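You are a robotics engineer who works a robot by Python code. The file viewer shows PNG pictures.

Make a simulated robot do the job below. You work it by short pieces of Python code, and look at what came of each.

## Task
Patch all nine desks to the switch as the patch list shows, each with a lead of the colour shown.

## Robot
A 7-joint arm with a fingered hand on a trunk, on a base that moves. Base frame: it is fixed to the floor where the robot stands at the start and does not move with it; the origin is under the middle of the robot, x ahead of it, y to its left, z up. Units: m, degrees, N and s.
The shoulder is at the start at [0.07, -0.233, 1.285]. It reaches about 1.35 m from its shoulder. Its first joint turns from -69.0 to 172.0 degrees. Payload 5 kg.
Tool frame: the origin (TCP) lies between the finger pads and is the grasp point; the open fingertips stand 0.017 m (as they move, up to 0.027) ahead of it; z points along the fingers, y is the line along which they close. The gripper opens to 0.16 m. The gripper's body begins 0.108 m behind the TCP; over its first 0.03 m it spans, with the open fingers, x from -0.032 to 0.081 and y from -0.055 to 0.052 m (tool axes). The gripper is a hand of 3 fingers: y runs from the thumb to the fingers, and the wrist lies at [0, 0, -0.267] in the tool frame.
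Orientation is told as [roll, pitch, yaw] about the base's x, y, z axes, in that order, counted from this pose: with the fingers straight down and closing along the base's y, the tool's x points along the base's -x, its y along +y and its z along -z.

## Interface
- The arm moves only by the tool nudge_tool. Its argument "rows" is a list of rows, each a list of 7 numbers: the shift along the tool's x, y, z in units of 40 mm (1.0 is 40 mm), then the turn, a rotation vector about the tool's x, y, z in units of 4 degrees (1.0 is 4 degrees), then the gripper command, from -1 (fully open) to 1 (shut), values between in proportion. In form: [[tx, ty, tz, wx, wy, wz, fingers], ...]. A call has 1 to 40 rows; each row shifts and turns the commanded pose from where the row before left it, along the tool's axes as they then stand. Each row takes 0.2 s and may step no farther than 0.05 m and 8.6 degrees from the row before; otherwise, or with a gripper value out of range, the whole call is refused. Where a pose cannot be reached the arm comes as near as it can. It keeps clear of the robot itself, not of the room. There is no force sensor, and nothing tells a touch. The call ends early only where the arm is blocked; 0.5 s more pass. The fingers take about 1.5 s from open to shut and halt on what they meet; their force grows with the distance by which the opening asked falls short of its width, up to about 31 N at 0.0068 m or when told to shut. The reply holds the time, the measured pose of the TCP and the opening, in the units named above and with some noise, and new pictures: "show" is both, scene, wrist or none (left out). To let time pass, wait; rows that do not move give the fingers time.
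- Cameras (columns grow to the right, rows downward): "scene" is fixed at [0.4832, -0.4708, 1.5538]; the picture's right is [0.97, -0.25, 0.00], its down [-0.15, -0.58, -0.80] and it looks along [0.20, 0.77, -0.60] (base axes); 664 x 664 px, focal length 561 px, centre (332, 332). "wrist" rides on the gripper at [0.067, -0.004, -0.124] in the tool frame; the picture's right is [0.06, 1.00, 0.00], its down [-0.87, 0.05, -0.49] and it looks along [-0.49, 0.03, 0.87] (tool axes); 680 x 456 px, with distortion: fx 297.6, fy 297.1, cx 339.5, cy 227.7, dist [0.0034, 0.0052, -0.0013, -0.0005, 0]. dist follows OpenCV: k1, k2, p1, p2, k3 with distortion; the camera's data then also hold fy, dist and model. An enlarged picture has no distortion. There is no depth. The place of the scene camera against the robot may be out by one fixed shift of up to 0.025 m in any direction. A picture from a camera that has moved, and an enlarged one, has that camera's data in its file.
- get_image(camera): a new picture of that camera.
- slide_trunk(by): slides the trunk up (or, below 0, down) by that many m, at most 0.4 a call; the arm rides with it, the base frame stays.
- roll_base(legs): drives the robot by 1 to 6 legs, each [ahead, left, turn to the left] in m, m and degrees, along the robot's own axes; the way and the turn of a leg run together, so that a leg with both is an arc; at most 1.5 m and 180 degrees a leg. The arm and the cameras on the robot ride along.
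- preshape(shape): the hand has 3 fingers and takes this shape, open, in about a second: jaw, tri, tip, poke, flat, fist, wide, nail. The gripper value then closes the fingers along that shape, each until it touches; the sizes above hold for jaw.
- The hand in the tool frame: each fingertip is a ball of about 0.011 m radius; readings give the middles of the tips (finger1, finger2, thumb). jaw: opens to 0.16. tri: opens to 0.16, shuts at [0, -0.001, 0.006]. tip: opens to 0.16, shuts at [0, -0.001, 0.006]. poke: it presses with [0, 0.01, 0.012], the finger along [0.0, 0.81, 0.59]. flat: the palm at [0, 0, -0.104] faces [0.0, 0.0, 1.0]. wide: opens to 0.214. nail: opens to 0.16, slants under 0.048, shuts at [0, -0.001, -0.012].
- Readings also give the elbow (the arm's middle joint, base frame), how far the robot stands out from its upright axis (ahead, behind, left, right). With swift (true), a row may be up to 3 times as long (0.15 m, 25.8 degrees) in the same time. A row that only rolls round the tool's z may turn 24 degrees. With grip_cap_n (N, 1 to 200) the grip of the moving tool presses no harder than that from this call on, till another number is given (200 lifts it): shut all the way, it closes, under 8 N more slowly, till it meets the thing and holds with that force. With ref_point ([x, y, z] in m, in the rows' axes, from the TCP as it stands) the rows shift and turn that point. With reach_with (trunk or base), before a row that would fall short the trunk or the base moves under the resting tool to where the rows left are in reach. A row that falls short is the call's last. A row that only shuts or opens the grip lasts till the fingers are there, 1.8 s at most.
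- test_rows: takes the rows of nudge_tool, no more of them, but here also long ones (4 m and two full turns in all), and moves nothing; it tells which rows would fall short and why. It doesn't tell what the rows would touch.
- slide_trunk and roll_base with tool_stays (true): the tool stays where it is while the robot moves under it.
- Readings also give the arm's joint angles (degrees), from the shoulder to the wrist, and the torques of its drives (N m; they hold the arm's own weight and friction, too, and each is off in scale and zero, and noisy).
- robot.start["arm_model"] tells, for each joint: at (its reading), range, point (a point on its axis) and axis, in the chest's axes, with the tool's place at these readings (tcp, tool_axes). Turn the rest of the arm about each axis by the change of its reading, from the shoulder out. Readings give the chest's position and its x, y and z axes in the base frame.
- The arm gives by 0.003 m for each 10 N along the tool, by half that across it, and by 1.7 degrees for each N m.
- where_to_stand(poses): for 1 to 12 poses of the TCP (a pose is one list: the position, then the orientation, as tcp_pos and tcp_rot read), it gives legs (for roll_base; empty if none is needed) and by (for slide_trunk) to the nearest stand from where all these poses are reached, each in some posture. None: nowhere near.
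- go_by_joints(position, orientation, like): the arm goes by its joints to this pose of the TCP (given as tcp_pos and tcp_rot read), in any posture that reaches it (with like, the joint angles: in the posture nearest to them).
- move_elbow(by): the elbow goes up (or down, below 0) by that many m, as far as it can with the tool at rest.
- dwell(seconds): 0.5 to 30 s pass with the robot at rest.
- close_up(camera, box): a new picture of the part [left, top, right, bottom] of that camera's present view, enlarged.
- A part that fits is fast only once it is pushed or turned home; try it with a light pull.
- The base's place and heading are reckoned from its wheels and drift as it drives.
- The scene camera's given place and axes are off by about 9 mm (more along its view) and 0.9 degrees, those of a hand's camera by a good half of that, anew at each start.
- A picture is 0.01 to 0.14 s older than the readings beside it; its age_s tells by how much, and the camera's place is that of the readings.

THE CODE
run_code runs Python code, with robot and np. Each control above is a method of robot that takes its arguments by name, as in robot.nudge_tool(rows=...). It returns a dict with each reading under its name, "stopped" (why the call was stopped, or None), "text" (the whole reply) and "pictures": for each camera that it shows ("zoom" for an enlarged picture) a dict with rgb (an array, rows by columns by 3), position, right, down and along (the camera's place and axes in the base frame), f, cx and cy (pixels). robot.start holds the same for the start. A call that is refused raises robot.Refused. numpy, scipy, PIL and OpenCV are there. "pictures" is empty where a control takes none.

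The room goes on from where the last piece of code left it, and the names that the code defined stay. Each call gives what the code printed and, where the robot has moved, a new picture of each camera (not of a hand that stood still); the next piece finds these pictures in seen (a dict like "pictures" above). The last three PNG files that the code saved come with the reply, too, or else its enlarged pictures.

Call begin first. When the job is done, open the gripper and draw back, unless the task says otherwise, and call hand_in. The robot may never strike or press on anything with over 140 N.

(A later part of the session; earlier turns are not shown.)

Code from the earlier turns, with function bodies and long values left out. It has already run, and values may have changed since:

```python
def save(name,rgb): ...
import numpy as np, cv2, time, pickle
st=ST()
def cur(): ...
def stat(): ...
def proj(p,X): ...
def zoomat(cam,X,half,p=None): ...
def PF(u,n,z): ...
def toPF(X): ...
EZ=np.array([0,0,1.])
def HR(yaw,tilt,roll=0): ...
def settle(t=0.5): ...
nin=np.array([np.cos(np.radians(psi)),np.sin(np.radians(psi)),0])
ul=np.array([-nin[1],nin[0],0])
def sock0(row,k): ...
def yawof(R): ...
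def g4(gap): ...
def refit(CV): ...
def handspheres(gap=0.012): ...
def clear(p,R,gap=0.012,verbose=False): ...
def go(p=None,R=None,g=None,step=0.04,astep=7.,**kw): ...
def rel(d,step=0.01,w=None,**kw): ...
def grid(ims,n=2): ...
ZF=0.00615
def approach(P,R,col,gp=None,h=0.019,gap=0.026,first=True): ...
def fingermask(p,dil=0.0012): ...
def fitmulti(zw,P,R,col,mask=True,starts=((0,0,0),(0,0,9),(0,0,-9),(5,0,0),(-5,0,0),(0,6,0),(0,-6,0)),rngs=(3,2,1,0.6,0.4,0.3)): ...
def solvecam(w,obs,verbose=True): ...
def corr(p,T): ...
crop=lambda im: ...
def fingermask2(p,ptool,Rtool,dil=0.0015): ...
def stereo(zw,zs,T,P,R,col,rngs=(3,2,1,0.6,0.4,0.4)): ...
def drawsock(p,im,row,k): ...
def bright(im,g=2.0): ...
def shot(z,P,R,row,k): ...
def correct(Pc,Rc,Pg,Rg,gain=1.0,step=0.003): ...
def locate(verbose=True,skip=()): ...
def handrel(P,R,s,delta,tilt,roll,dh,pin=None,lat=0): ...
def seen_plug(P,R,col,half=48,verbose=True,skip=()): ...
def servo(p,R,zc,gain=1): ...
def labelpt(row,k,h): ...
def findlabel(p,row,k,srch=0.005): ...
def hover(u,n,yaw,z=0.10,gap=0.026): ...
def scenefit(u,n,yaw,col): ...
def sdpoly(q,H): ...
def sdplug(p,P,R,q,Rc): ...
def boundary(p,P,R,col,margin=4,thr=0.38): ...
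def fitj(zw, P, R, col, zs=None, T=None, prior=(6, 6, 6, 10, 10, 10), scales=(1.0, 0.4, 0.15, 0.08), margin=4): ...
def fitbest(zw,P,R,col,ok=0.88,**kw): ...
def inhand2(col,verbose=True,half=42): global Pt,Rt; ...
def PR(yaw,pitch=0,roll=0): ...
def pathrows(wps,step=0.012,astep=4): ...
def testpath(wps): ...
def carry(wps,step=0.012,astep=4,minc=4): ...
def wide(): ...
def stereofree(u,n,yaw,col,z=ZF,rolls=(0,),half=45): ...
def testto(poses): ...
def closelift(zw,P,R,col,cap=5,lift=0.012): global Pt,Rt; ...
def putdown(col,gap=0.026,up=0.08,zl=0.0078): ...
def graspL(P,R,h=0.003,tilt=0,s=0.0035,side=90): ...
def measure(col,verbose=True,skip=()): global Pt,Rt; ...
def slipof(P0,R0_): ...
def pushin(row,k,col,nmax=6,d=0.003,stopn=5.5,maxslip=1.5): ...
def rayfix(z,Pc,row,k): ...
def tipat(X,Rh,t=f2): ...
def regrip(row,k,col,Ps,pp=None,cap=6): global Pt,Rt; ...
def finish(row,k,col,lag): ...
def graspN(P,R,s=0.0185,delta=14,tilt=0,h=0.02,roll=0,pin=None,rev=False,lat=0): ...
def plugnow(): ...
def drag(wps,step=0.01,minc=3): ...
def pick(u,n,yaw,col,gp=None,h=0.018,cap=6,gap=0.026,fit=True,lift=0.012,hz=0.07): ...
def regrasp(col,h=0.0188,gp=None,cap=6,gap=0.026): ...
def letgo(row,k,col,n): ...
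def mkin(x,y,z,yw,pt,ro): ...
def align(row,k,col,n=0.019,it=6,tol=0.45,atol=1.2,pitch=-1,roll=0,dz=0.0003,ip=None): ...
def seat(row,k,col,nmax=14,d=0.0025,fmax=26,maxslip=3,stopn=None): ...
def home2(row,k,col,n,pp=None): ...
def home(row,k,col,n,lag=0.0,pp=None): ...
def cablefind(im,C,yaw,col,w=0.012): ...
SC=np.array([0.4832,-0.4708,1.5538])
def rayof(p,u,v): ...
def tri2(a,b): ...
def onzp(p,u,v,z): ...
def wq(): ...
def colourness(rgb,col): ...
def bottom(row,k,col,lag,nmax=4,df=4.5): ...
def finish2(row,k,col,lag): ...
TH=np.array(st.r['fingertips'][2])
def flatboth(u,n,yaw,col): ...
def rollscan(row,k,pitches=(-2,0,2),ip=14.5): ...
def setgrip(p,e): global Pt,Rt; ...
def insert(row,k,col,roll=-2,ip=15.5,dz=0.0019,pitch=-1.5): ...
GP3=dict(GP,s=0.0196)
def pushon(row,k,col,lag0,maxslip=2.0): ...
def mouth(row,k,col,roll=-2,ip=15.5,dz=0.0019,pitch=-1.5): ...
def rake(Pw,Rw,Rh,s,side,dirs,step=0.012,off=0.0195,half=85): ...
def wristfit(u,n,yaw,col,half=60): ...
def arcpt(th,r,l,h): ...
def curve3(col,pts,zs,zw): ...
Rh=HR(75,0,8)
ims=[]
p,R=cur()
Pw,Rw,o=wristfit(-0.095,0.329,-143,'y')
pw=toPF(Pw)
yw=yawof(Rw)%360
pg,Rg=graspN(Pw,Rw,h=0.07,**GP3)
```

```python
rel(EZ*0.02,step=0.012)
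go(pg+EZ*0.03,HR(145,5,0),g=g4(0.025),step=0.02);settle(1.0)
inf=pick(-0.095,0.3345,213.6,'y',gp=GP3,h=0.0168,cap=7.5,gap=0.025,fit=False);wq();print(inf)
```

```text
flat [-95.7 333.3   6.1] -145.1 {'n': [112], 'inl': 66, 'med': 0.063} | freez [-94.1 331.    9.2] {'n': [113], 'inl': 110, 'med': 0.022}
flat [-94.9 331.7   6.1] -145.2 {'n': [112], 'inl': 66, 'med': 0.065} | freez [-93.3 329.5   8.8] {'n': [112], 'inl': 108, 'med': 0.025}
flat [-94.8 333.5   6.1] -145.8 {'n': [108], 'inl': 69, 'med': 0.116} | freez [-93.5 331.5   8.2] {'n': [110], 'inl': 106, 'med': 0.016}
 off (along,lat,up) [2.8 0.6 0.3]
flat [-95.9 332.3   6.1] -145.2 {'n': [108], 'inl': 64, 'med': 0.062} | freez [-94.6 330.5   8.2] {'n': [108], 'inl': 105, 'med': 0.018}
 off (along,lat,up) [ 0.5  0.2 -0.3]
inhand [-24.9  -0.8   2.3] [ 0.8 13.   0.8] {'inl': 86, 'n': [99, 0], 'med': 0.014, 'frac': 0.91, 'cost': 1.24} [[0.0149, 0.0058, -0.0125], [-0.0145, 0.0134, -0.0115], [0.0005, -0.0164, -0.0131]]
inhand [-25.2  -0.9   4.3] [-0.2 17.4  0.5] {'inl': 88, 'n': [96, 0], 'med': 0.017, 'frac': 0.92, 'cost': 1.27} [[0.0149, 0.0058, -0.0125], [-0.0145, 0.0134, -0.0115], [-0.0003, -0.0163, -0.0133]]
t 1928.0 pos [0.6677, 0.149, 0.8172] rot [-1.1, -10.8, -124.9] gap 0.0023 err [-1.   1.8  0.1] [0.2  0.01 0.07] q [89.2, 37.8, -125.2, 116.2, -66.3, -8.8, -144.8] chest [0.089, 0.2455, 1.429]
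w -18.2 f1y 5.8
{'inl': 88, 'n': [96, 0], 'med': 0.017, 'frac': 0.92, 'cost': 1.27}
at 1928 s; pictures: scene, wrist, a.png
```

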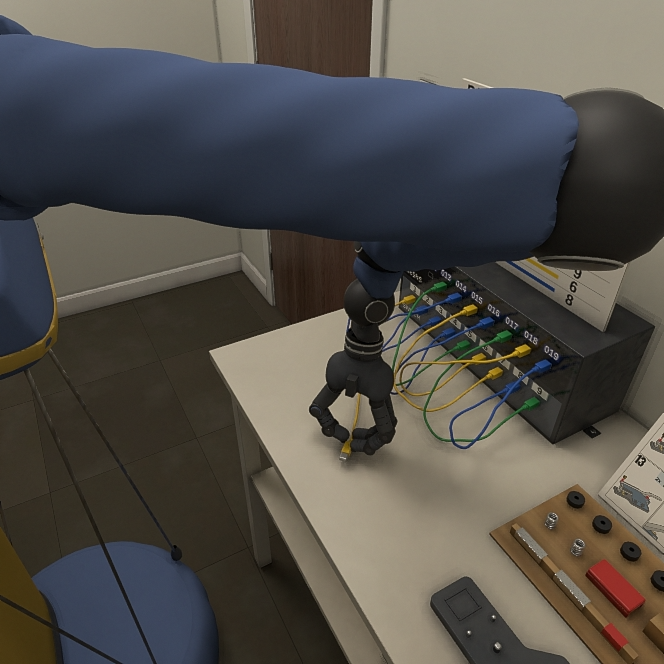

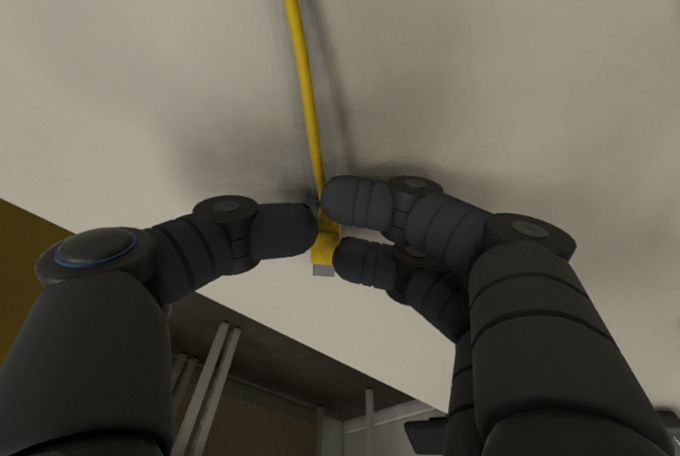

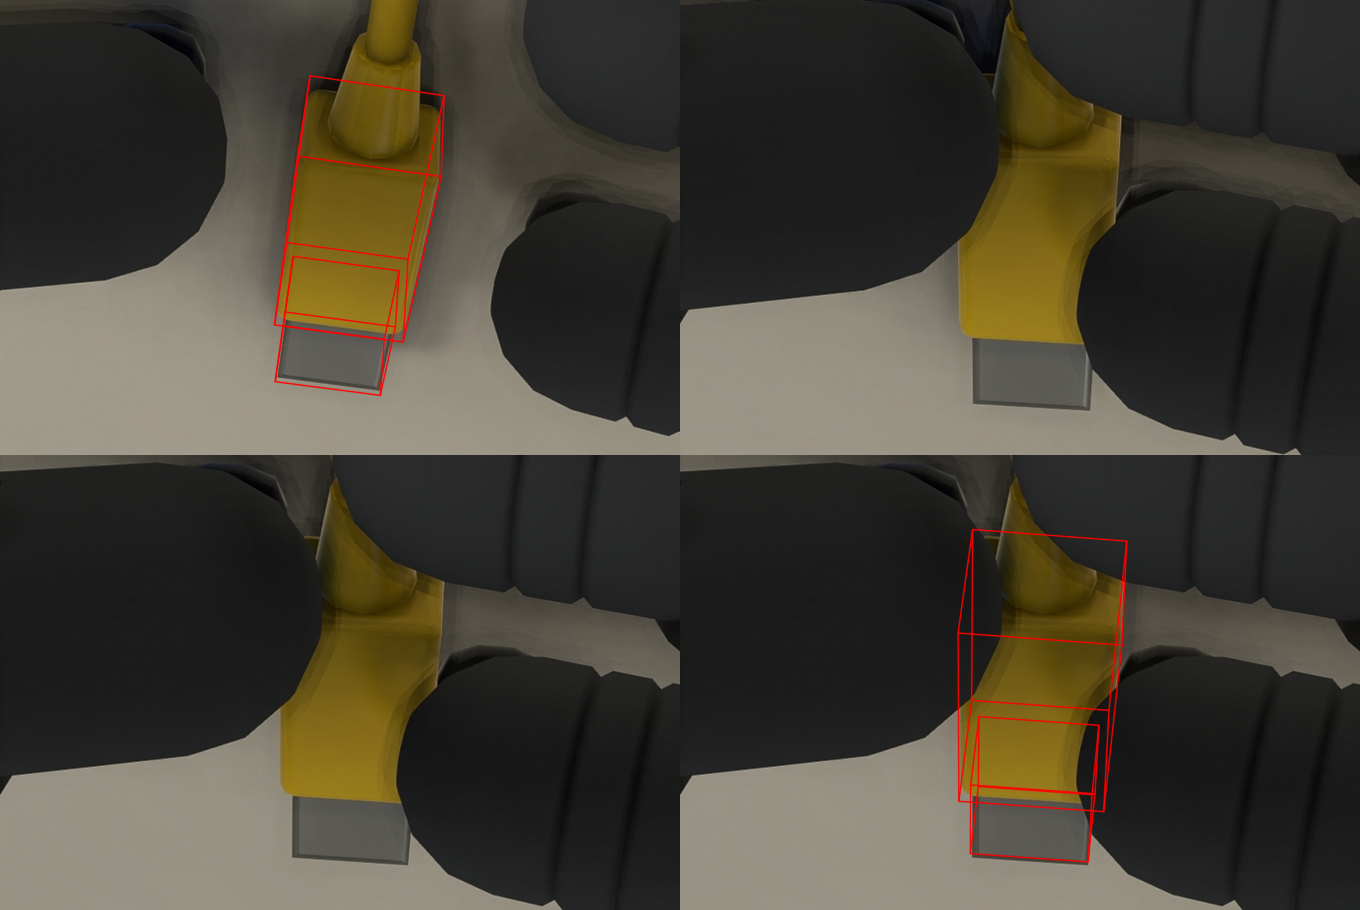

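```python
carry([(-0.085,0.338,0.035,212,0,0),(-0.02,0.385,0.04,200,0,0),(0.08,0.418,0.045,185,0,0),(0.18,0.42,0.045,167,0,0),(0.25,0.385,0.06,143,0,0)])
zw,P,Rr,inf=inhand2('y');wq();stat()
save('a.png',zoomat('scene',PF(0.14,0.18,0.05),110)['rgb'])
```

```text
inhand [-24.6  -0.8   3.8] [ 0.2 17.7  0.8] {'inl': 90, 'n': [94, 0], 'med': 0.012, 'frac': 0.98, 'cost': 0.56} [[0.0149, 0.0058, -0.0125], [-0.0145, 0.0134, -0.0115], [-0.0003, -0.0163, -0.0133]]
w -18.0 f1y 5.8
t 1935.5 pos [0.5369, 0.4364, 0.8527] rot [-0.3, -17.2, 158.2] gap 0.0023 err [ 1.4 -1.4 -3.7] [-0.35 -0.12 -0.18] q [78.7, 21.2, -107.0, 115.0, -64.2, -5.2, -53.1] chest [0.0903, 0.2482, 1.43]
at 1936 s; pictures: scene, wrist, a.png
```

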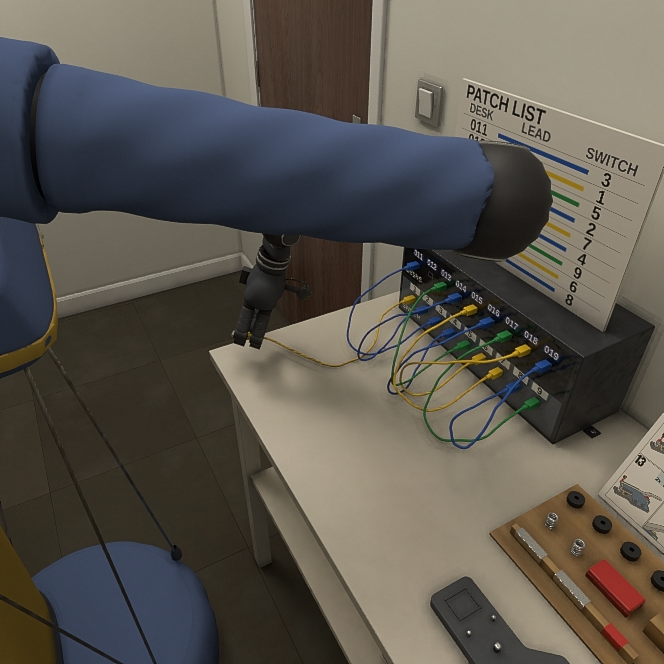

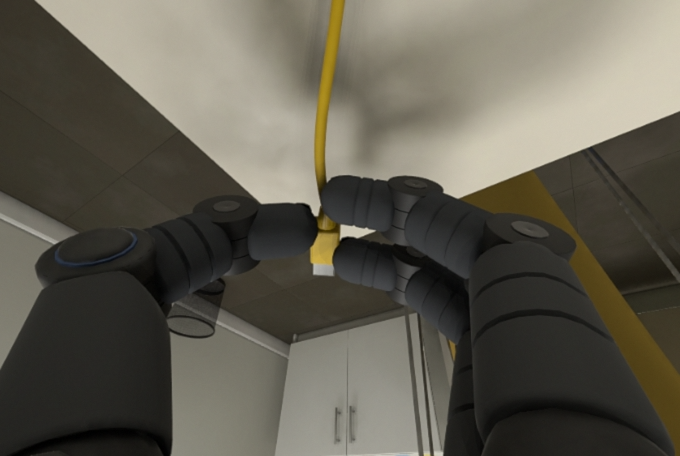

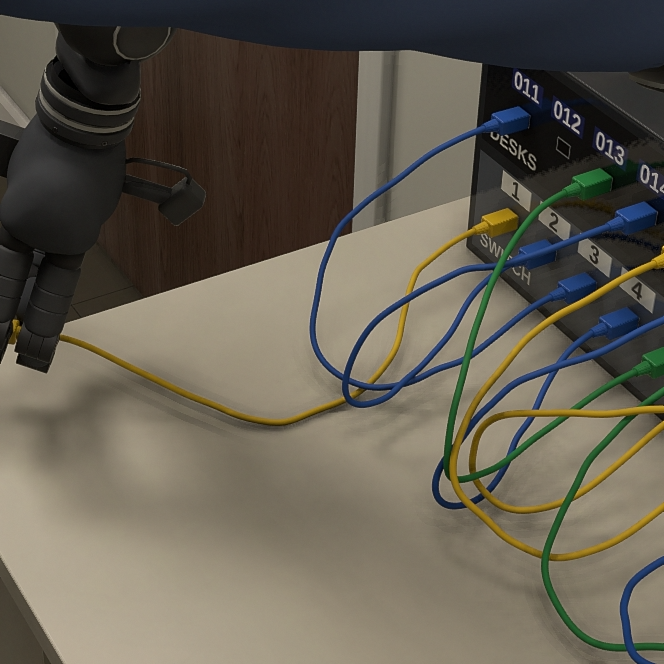

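```python
carry([(0.31,0.375,0.06,138,0,0),(0.365,0.32,0.08,120,0,0),(0.37,0.26,0.13,98,0,0),(0.34,0.19,0.17,70,0,0)])
zw,P,Rr,inf=inhand2('y');wq();stat()
save('a.png',zoomat('scene',PF(0.2,0.15,0.08),100)['rgb'])
```

```text
inhand [-24.2  -0.9   3.7] [ 0.1 18.1  0.9] {'inl': 80, 'n': [95, 0], 'med': 0.019, 'frac': 0.92, 'cost': 0.99} [[0.0149, 0.0058, -0.0125], [-0.0144, 0.0124, -0.0113], [-0.0003, -0.0163, -0.0133]]
w -17.7 f1y 5.8
t 1942.0 pos [0.6724, 0.5616, 0.9668] rot [-1.1, -17.7, 85.5] gap 0.002 err [-1.8  0.5  0.8] [-0.04 -0.29  0.26] q [81.7, 17.6, -94.4, 109.6, -69.5, -16.9, 17.0] chest [0.0894, 0.2478, 1.4297]
at 1942 s; pictures: scene, wrist, a.png
```

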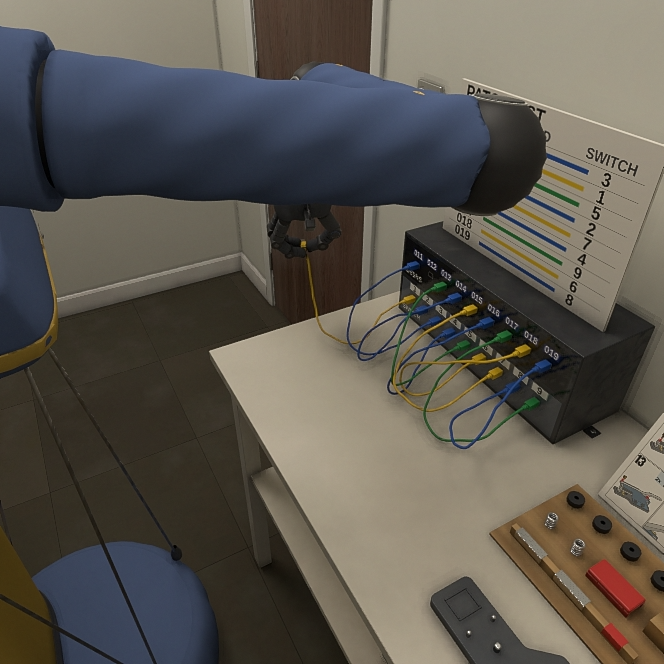

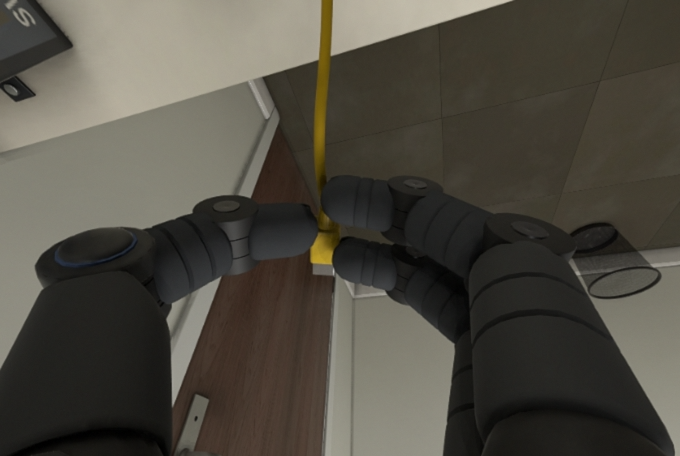

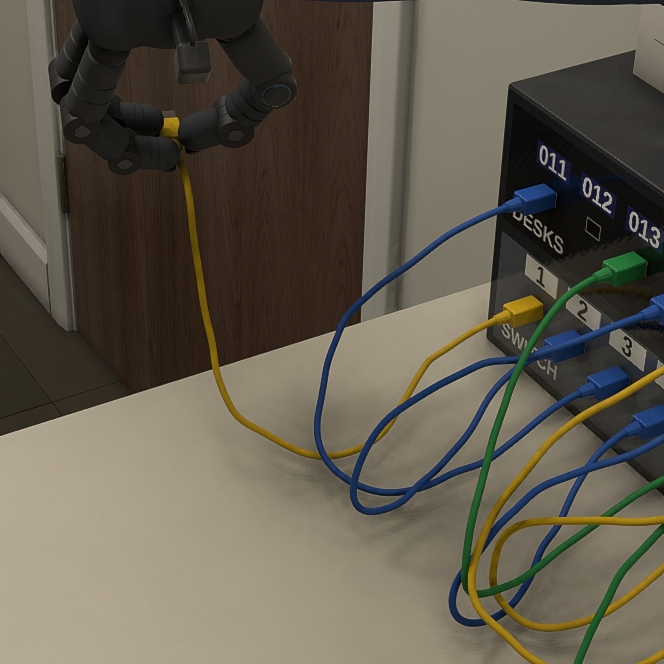

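```python
carry([(0.28,0.135,0.192,42,0,0),(0.20,0.095,0.197,16,0,0),(0.15,0.07,0.188,3,0,0),(0.138,0.06,0.18,0,0,0)])
z,Pc,Rc,inf=measure('y');wq();stat()
rollscan(1,2,pitches=(-2,),ip=15.5)
save('a.png',zoomat('scene',PF(0.15,0.12,0.1),100)['rgb'])
```

```text
tool [-24.1  -0.6   4.2] [ 0.2 19.3  1.9] | PF [139.1  61.7 179.6] [-0.1  1.   1.2] frac 0.98 ns 2
w -17.4 f1y 5.8
t 1947.3 pos [0.8317, 0.4188, 0.9742] rot [-0.7, -18.2, 15.0] gap 0.0016 err [-0.  -0.1 -1.7] [ 0.25 -0.01 -0.21] q [92.7, 22.9, -107.9, 106.7, -71.4, -20.9, 82.2] chest [0.0907, 0.2488, 1.4379]
-2 [(-6, (-4.3, 20)), (-4, (-3.0, 20)), (-2, (-1.6, 20)), (0, (-0.9, 37)), (2, (-2.1, 37)), (4, (-3.2, 37))]
at 1947 s; pictures: scene, wrist, a.png
```

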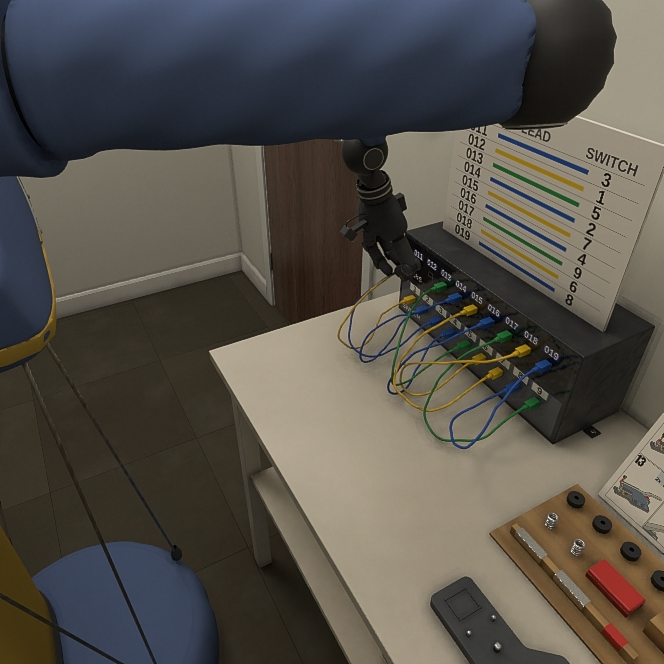

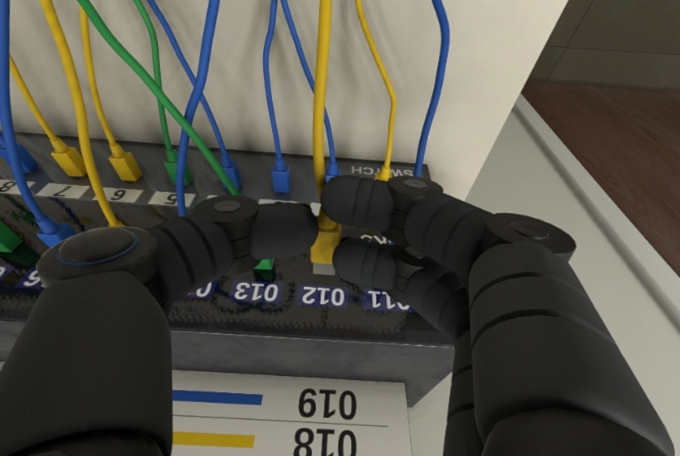

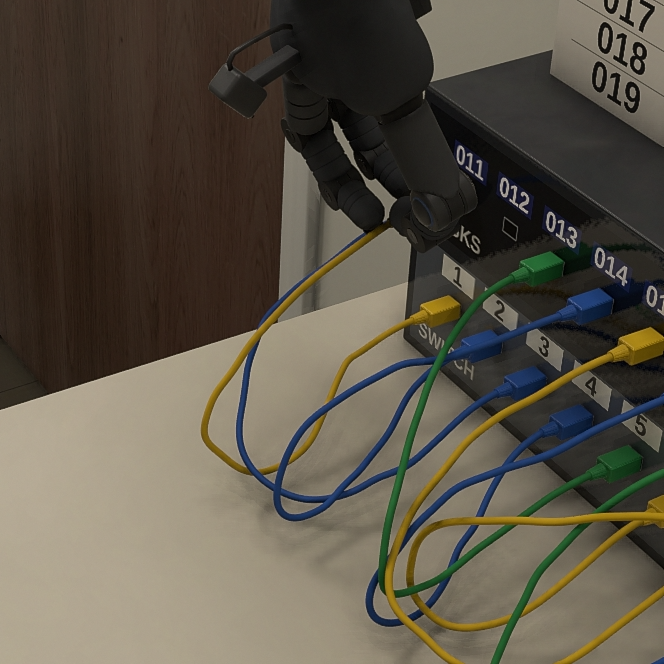

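```python
carry([(0.138,0.046,0.168,0,-1,0),(0.138,0.033,0.157,0,-1.5,0)],minc=2)
mouth(1,2,'y',roll=0,ip=16.3,dz=0.0027);wq()
```

```text
tool [-23.7  -0.6   3.7] [ 0.2 20.7  2. ] | PF [138.3  34.9 160.7] [-0.   2.7  0.3] frac 0.95 ns 2
tool [-23.6  -0.6   3.6] [ 0.3 20.8  2.1] | PF [137.9  18.8 146.3] [ 0.1  6.2 -0.3] frac 0.95 ns 4
tool [-23.5  -0.6   3.6] [ 0.3 21.   2. ] | PF [137.9  19.1 147.7] [0.2 6.3 0.2] frac 0.94 ns 3
clear {'table': (140.4, 16), 'panel': (21.0, 17), 'list': (71.6, 24), 'plugs': (3.9, 20)}
tool [-23.7  -0.5   3.6] [ 0.6 18.9  2.1] | PF [137.6  15.3 148. ] [0.4 4.4 0.2] frac 0.96 ns 3
w -17.4 f1y 5.8
at 1954 s; pictures: scene, wrist, a.png, b.png
```

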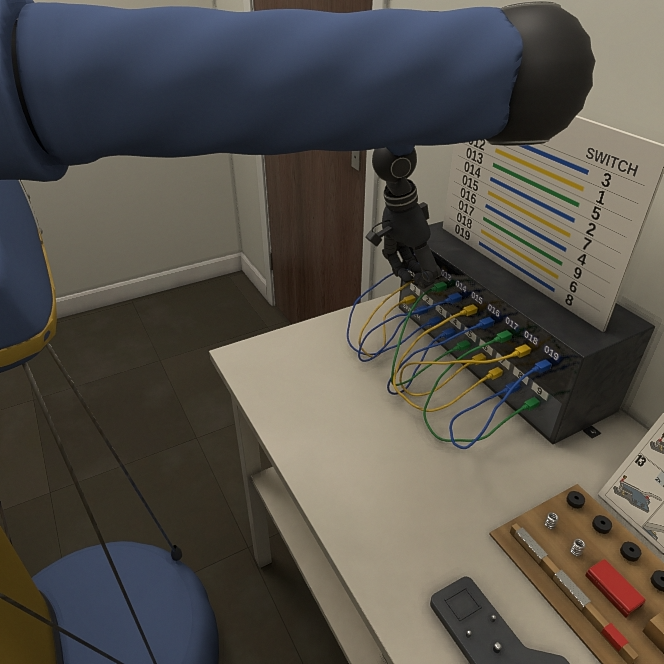

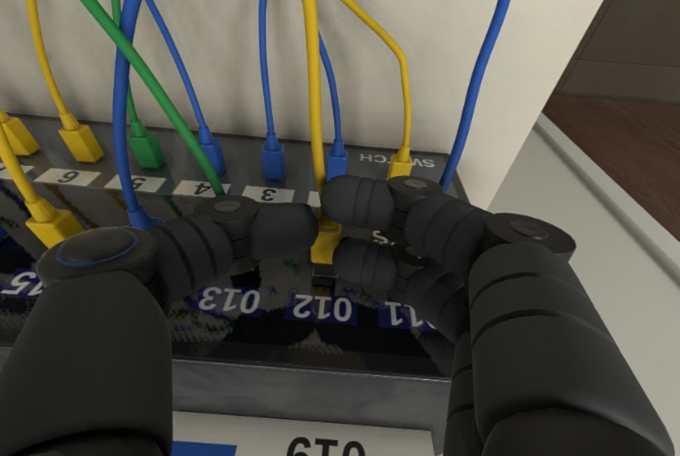

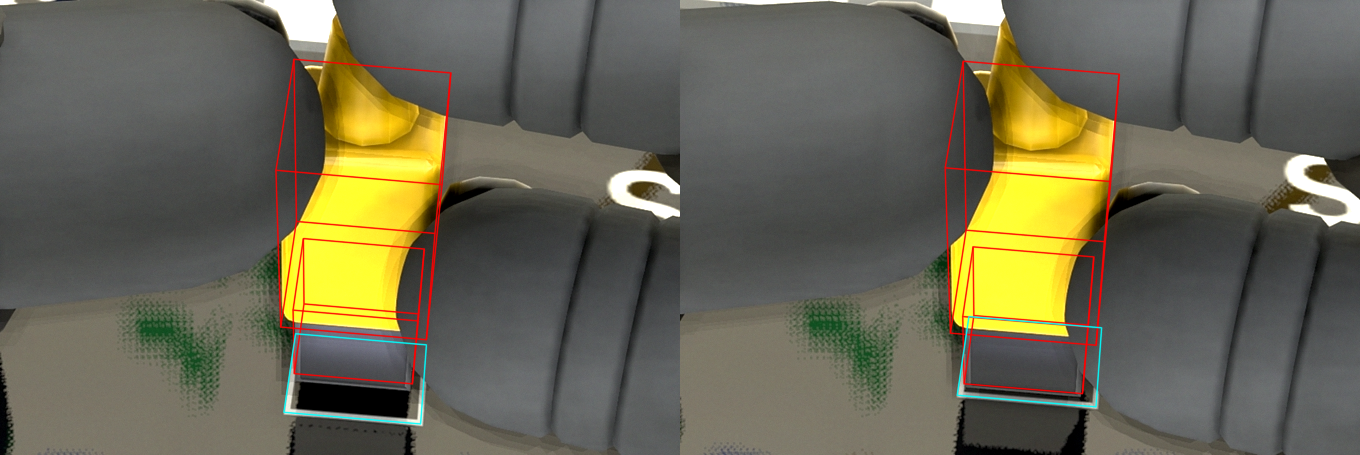

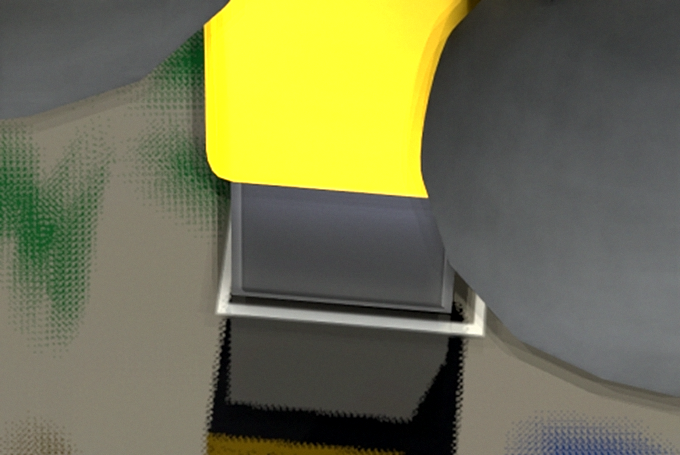

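```python
rel(ul*0.0004,step=0.003);settle()
lag,n=pushon(1,2,'y',0,maxslip=3.5);print(lag,n)
```

```text
n 10.8 F 2.0 lag 0.5 slip -0.1 rot 0.9 [138.2  13.8 147.5] [0.4 5.1 0.7] frac 0.98 15.7 1.7
  n 9.5 F 4.3 lag 1.8 slip 0.2 rot 0.8 [138.3  12.6 147.7] [0.5 5.2 0.4] frac 0.98 14.5 1.9
  n 7.4 F 3.5 lag 2.3 slip 0.2 rot 1.5 [138.5  11.  148. ] [0.2 5.9 0.1] frac 0.97 12.2 1.7
  n 6.9 F 6.9 lag 2.4 slip 0.6 rot 1.9 [138.6  11.  148.4] [-0.   6.1  0.3] frac 0.97 11.5 1.7
  n 6.0 F 8.4 lag 3.6 slip 1.1 rot 1.3 [138.5   9.3 147.9] [-0.   5.6  0.1] frac 0.98 10.7 2.2
  n 5.3 F 10.2 lag 5.5 slip 1.2 rot 1.4 [138.6   8.6 147.8] [-0.6  3.3  0. ] frac 0.97 9.7 2.1
  n 3.4 F 9.1 lag 4.6 slip 1.4 rot 1.7 [138.6   7.  148. ] [-0.5  2.8  0.1] frac 0.99 7.9 2.2
w -16.6 f1y 5.8
  dF -0.8 dlag -1.2
  dF 0.2 dlag 0.6
  dF 2.8 dlag 1.3
  dF 6.2 dlag 1.1
  dF 7.5 dlag 2.0
 pull F -4.4 lag -0.3
 seat [138.12   0.05 145.  ] {'n': [108], 'inl': 62, 'med': 0.085}
[(0, 5), (0, 6), (0, 7), (0, 9), (0, 8), (1, 9), (1, 7), (1, 8), (0, 1), (0, 4), (0, 3), (0, 2), (1, 4), (1, 1), (1, 6), (1, 3), (1, 5), (1, 2)]
4.588967136630746 3.449200298277939
at 1974 s; pictures: scene, wrist, a.png
```

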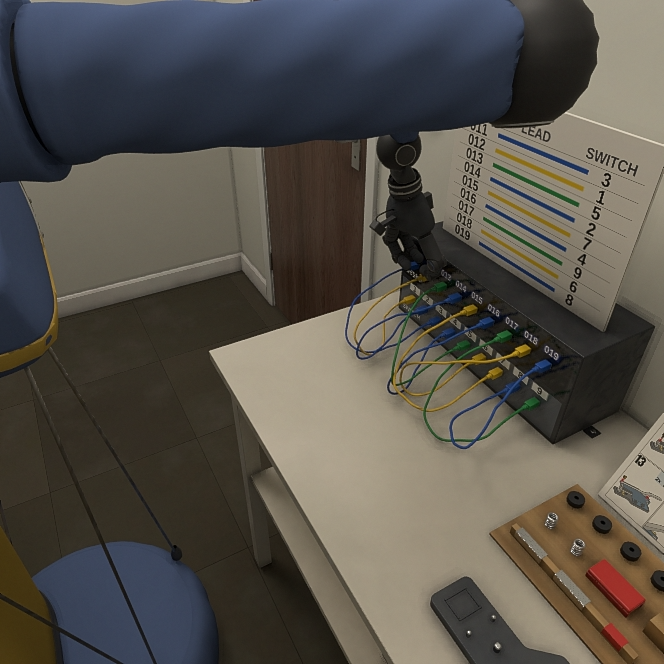

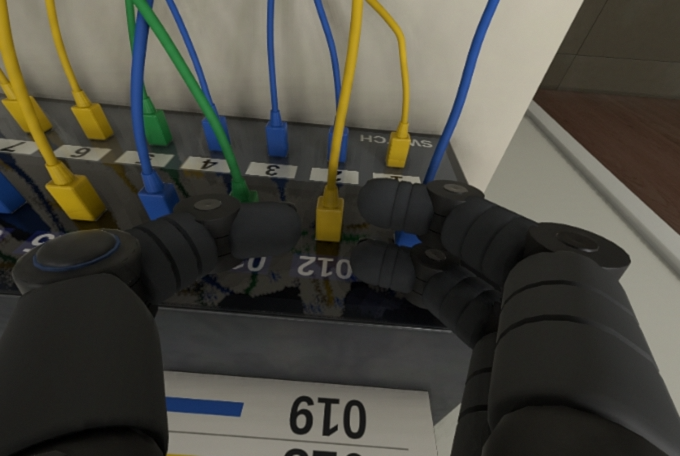

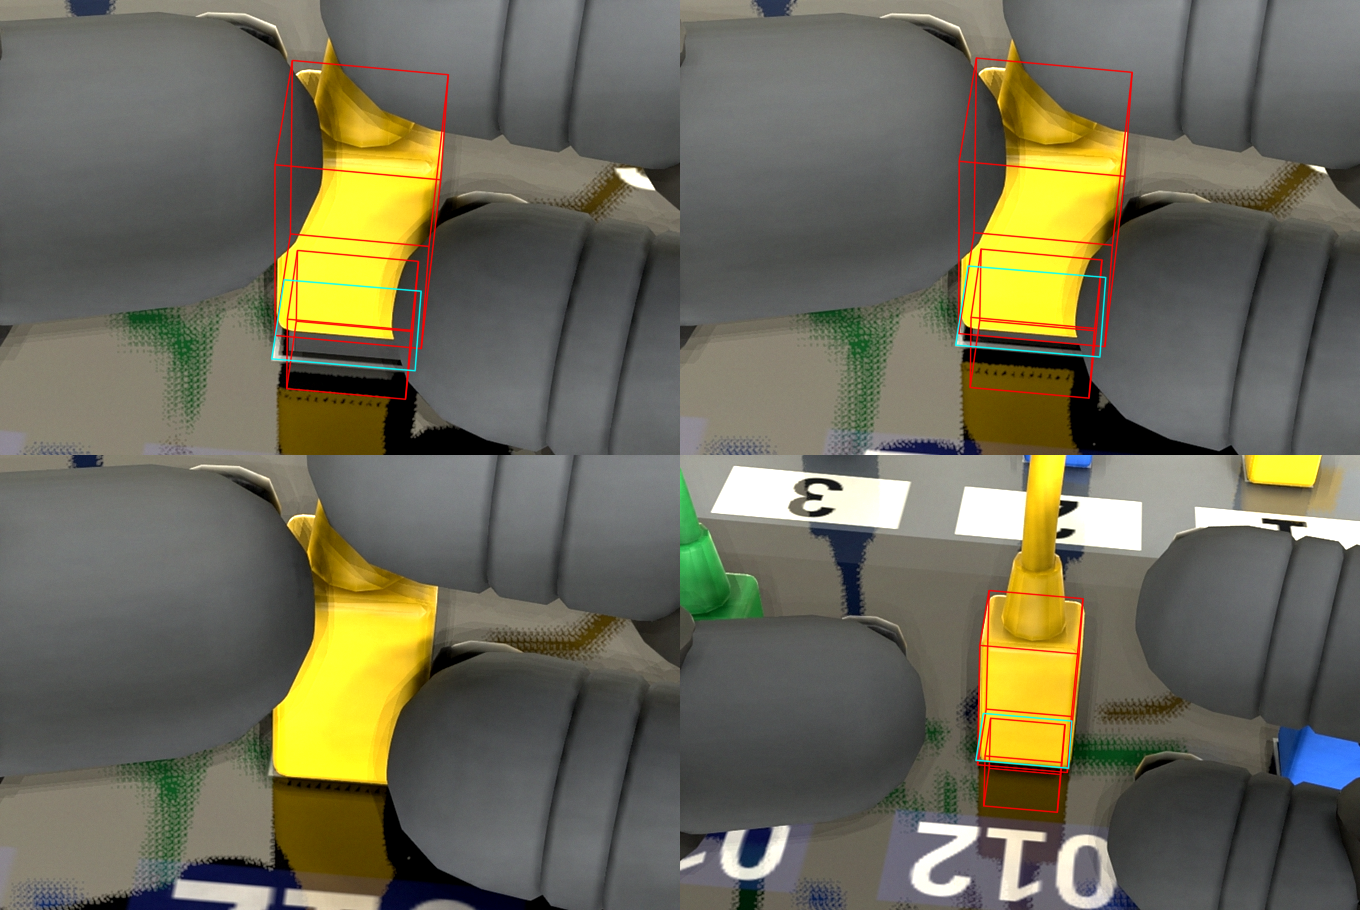

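```python
rel(EZ*0.04-nin*0.03,step=0.012);settle()
go(PF(0.138,0.075,0.235),HR(0,8,0),g=-1,step=0.015);settle(1.0)
print(clear(*cur(),0.16))
shots={}
for kk in (2,5,8):
    go(PF(0.046*(5-kk),0.075,0.235),HR(0,8,0),step=0.015);settle()
    print(kk,np.linalg.norm(np.array(st.r['elbow'])-SC))
    for k in (kk-1,kk,kk+1):
        shots[(1,k)]=zoomat('wrist',sock0(1,k)-nin*0.008,34)['rgb'];shots[(0,k)]=zoomat('wrist',sock0(0,k)-nin*0.008,26)['rgb']
def tile(row):
    o=[]
    for k in range(1,10):
        im=bright(shots[(row,k)]);h,w=im.shape[:2];im=im[:,(w-h)//2:(w+h)//2];im=np.ascontiguousarray(cv2.resize(im,(330,330))[::-1,::-1])
        cv2.putText(im,f'{row},{k}',(5,22),0,0.7,(255,0,0),2);o.append(im)
    return np.vstack([np.hstack(o[i:i+3]) for i in (0,3,6)])
save('a.png',tile(1));save('b.png',tile(0))
```

```text
{'table': (232.7, 16), 'panel': (67.3, 17), 'list': (86.9, 60), 'plugs': (97.4, 49)}
2 0.5507754805726195
5 0.4334795266215003
8 0.3242474518018607
at 1986 s; pictures: scene, wrist, a.png, b.png
```

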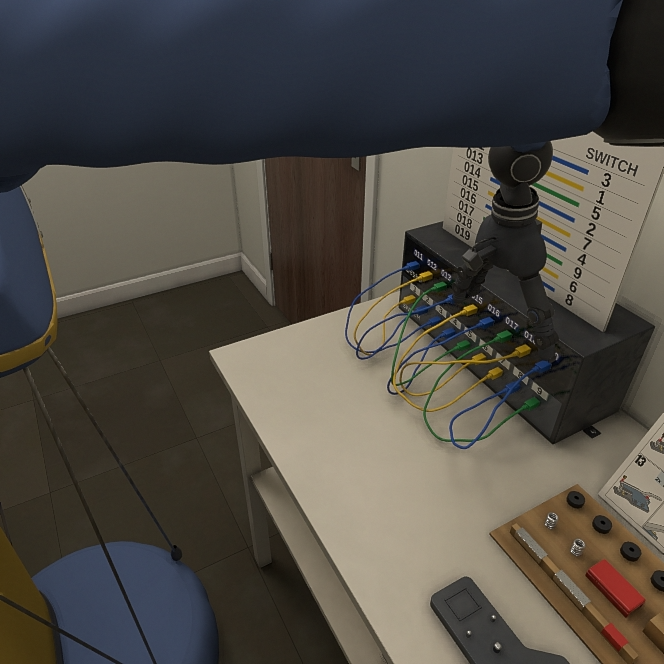

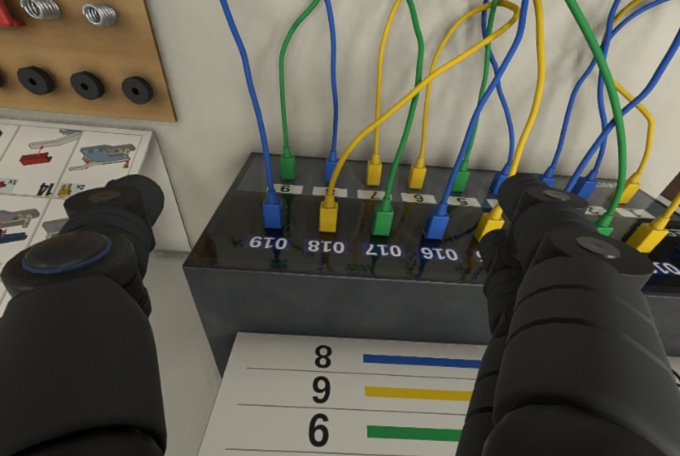

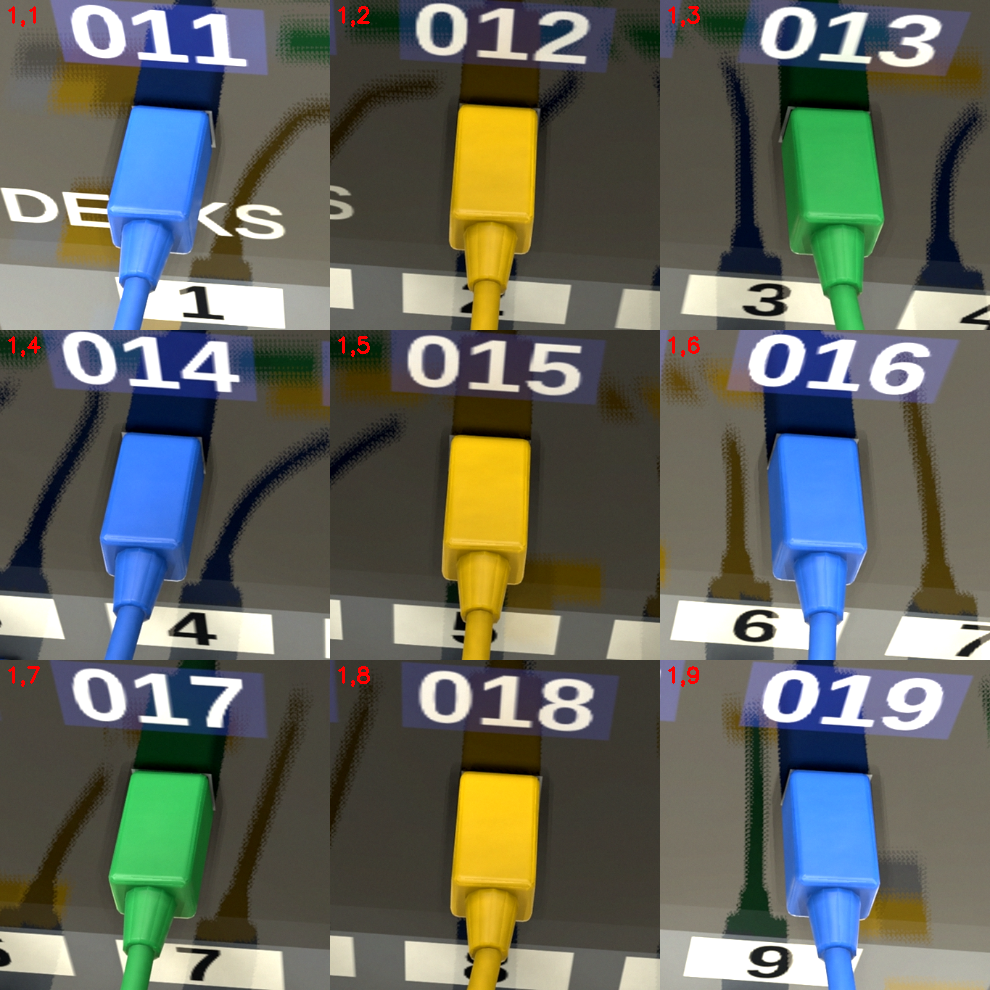

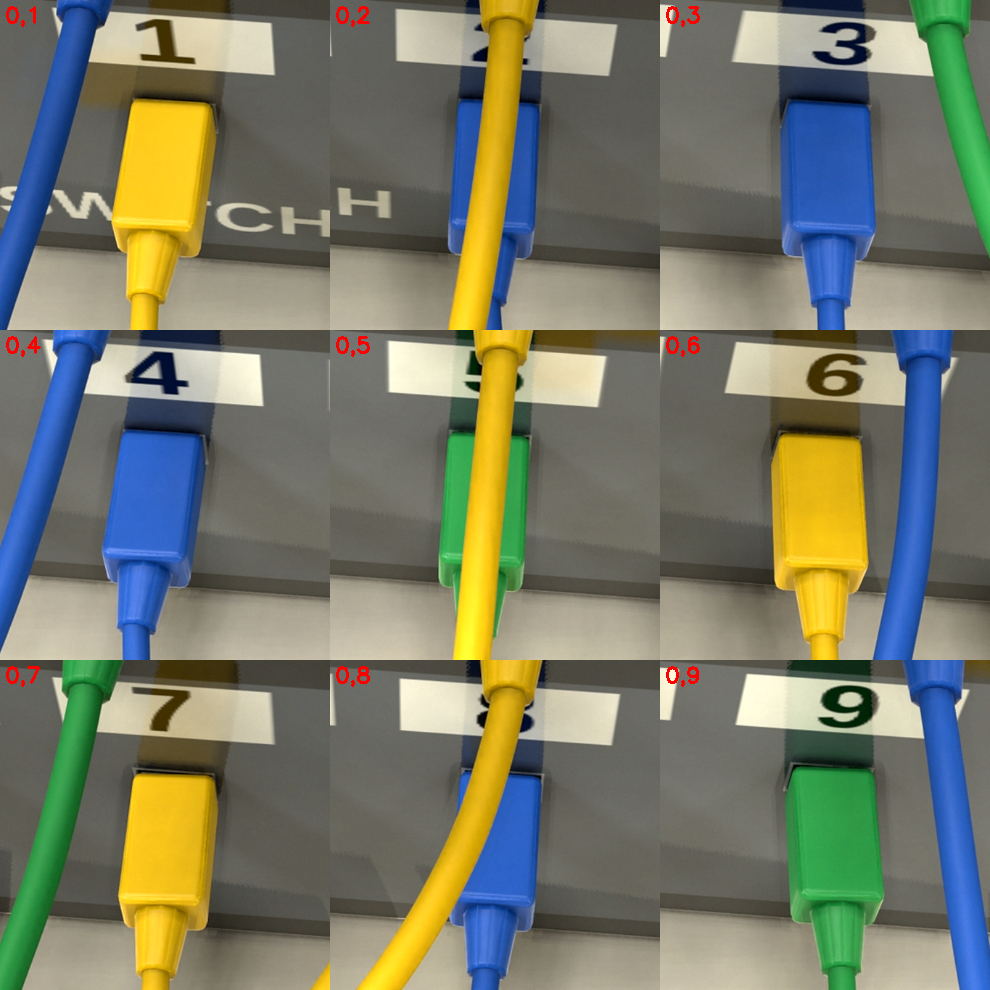

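```python
def tl(keys,half=10):
    o=[]
    for (row,k) in keys:
        z=zoomat('wrist',sock0(row,k)+EZ*0.005,half);im=bright(z['rgb']);h,w=im.shape[:2]
        a=proj(z,np.array([sock0(row,k)+EZ*0.006,sock0(row,k)+EZ*0.006-nin*0.001]));print((row,k),'px/mm',np.linalg.norm(a[1]-a[0]).round(1))
        im=im[:,(w-h)//2:(w+h)//2];im=np.ascontiguousarray(im[::-1,::-1])
        cv2.putText(im,f'{row},{k}',(5,22),0,0.7,(255,0,0),2);o.append(im)
    return np.vstack([np.hstack(o[i:i+3]) for i in range(0,len(o),3)])
save('a.png',tl([(0,7),(0,8),(0,9),(0,6),(0,5),(1,8)],half=16))
```

```text
(0, 7) px/mm 11.6
(0, 8) px/mm 11.7
(0, 9) px/mm 11.8
(0, 6) px/mm 11.7
(0, 5) px/mm 11.9
(1, 8) px/mm 13.0
at 1986 s; pictures: a.png
```

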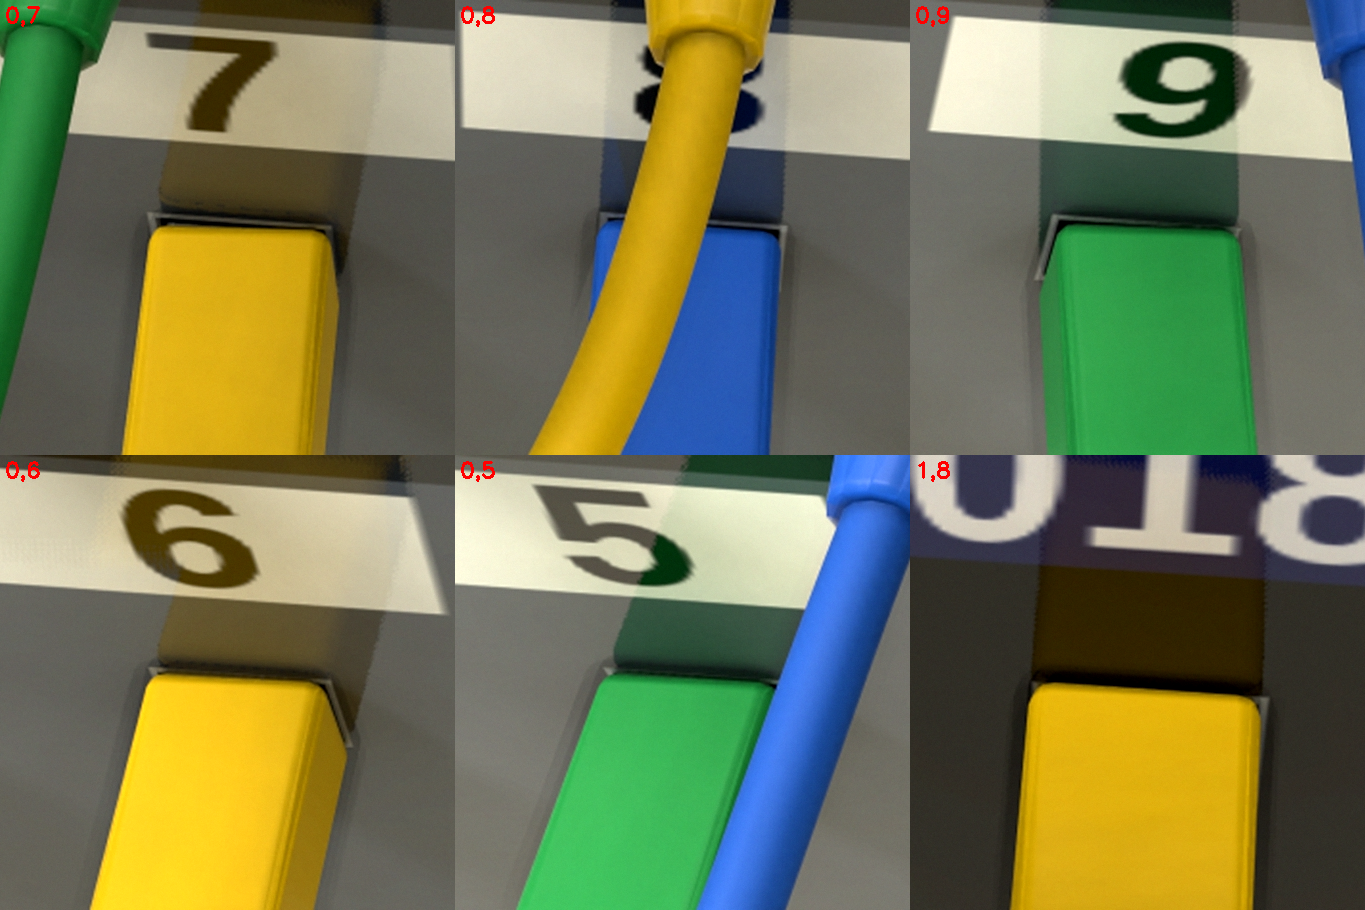

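```python
S=handspheres(0.16);print(S.shape);print((S*1e3).round(0))
```

```text
(63, 4)
[[  15.   90.  -12.   10.]
 [  15.   97.  -13.   11.]
 [  15.  104.  -15.   11.]
 [  15.  111.  -17.   11.]
 [  15.  118.  -19.   12.]
 [  15.  118.  -19.   12.]
 [  15.  119.  -28.   12.]
 [  15.  119.  -38.   13.]
 [  15.  120.  -48.   13.]
 [  15.  120.  -58.   14.]
 [  15.  120.  -58.   14.]
 [  15.  101.  -72.   14.]
 [  15.   81.  -86.   14.]
 [  15.   62.  -99.   14.]
 [  15.   42. -113.   14.]
 [  15.   87.   -1.    2.]
 [  15.   92.   -1.    2.]
 [ -15.   90.  -12.   10.]
 [ -15.   97.  -13.   11.]
 [ -15.  104.  -15.   11.]
 [ -15.  111.  -17.   11.]
 [ -15.  118.  -19.   12.]
 [ -15.  118.  -19.   12.]
 [ -15.  119.  -28.   12.]
 [ -15.  119.  -38.   13.]
 [ -15.  120.  -48.   13.]
 [ -15.  120.  -58.   14.]
 [ -15.  120.  -58.   14.]
 [ -15.  101.  -72.   14.]
 [ -15.   81.  -86.   14.]
 [ -15.   62.  -99.   14.]
 [ -15.   42. -113.   14.]
 [ -15.   87.   -1.    2.]
 [ -15.   92.   -1.    2.]
 [   0.  -92.  -13.   12.]
 [   0.  -99.  -15.   12.]
 [   0. -106.  -16.   13.]
 [   0. -113.  -18.   13.]
 [   0. -120.  -20.   14.]
 [   0. -120.  -20.   14.]
 [   0. -119.  -29.   15.]
 [   0. -119.  -39.   16.]
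 [   0. -118.  -48.   16.]
 [   0. -117.  -58.   17.]
 [   0. -117.  -58.   17.]
 [   0.  -98.  -71.   17.]
 [   0.  -79.  -85.   17.]
 [   0.  -59.  -98.   17.]
 [   0.  -40. -112.   17.]
 [   0.  -87.   -2.    2.]
 [   0.  -92.   -2.    2.]
 [   0.  -22. -140.   34.]
 [   0.  -22. -155.   35.]
 [   0.    0. -140.   34.]
 [   0.    0. -155.   35.]
 [   0.   22. -140.   34.]
 [   0.   22. -155.   35.]
 [   0.    0. -190.   36.]
 [   0.    0. -215.   36.]
 [   0.    0. -267.   46.]
 [ -38.    0. -165.   17.]
 [ -38.    0. -185.   17.]
 [  67.    0. -127.   18.]]
at 1986 s; pictures: none, as the robot has not moved
```

```python
Rh=HR(88,0,10)
X=PF(-0.069,0.10,0.215)
p1=PF(-0.09,0.17,0.245)
print(testto([(p1,HR(0,0,0)),(tipat(X,Rh,TH),Rh),(tipat(PF(-0.08,0.034,0.07),Rh,TH),Rh),(tipat(PF(-0.172,0.034,0.07),Rh,TH),Rh)]))
go(p1,HR(0,0,0),step=0.02);print(np.linalg.norm(np.array(st.r['elbow'])-SC))
go(tipat(X,Rh,TH),Rh,step=0.02);settle();print(np.linalg.norm(np.array(st.r['elbow'])-SC));stat()
p,R=cur();zs=zoomat('scene',p+R@[0,0,-0.07],95);im=bright(zs['rgb']).copy()
for y in np.arange(-0.12,0.121,0.02):
    q=proj(zs,np.array([p+R@[0,y,0.02],p+R@[0,y,-0.16]]));cv2.line(im,tuple(q[0].astype(int).tolist()),tuple(q[1].astype(int).tolist()),(255,0,0) if abs(y)<1e-6 else (0,255,255),1)
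for z_ in np.arange(-0.16,0.021,0.02):
    q=proj(zs,np.array([p+R@[0,-0.12,z_],p+R@[0,0.12,z_]]));cv2.line(im,tuple(q[0].astype(int).tolist()),tuple(q[1].astype(int).tolist()),(255,0,0) if abs(z_)<1e-6 else (0,255,255),1)
save('a.png',cv2.resize(im,None,fx=1.5,fy=1.5))
```

```text
every row is in reach
0.3337803619148377
0.3868480063280668
t 1992.0 pos [0.7836, 0.1943, 1.0351] rot [10.3, -0.1, 103.4] gap 0.1601 err [-0.1  0.4 -0.2] [0.03 0.31 0.32] q [109.8, 38.1, -123.7, 111.2, -68.4, 16.4, -19.7] chest [0.0904, 0.247, 1.4322]
at 1992 s; pictures: scene, wrist, a.png
```

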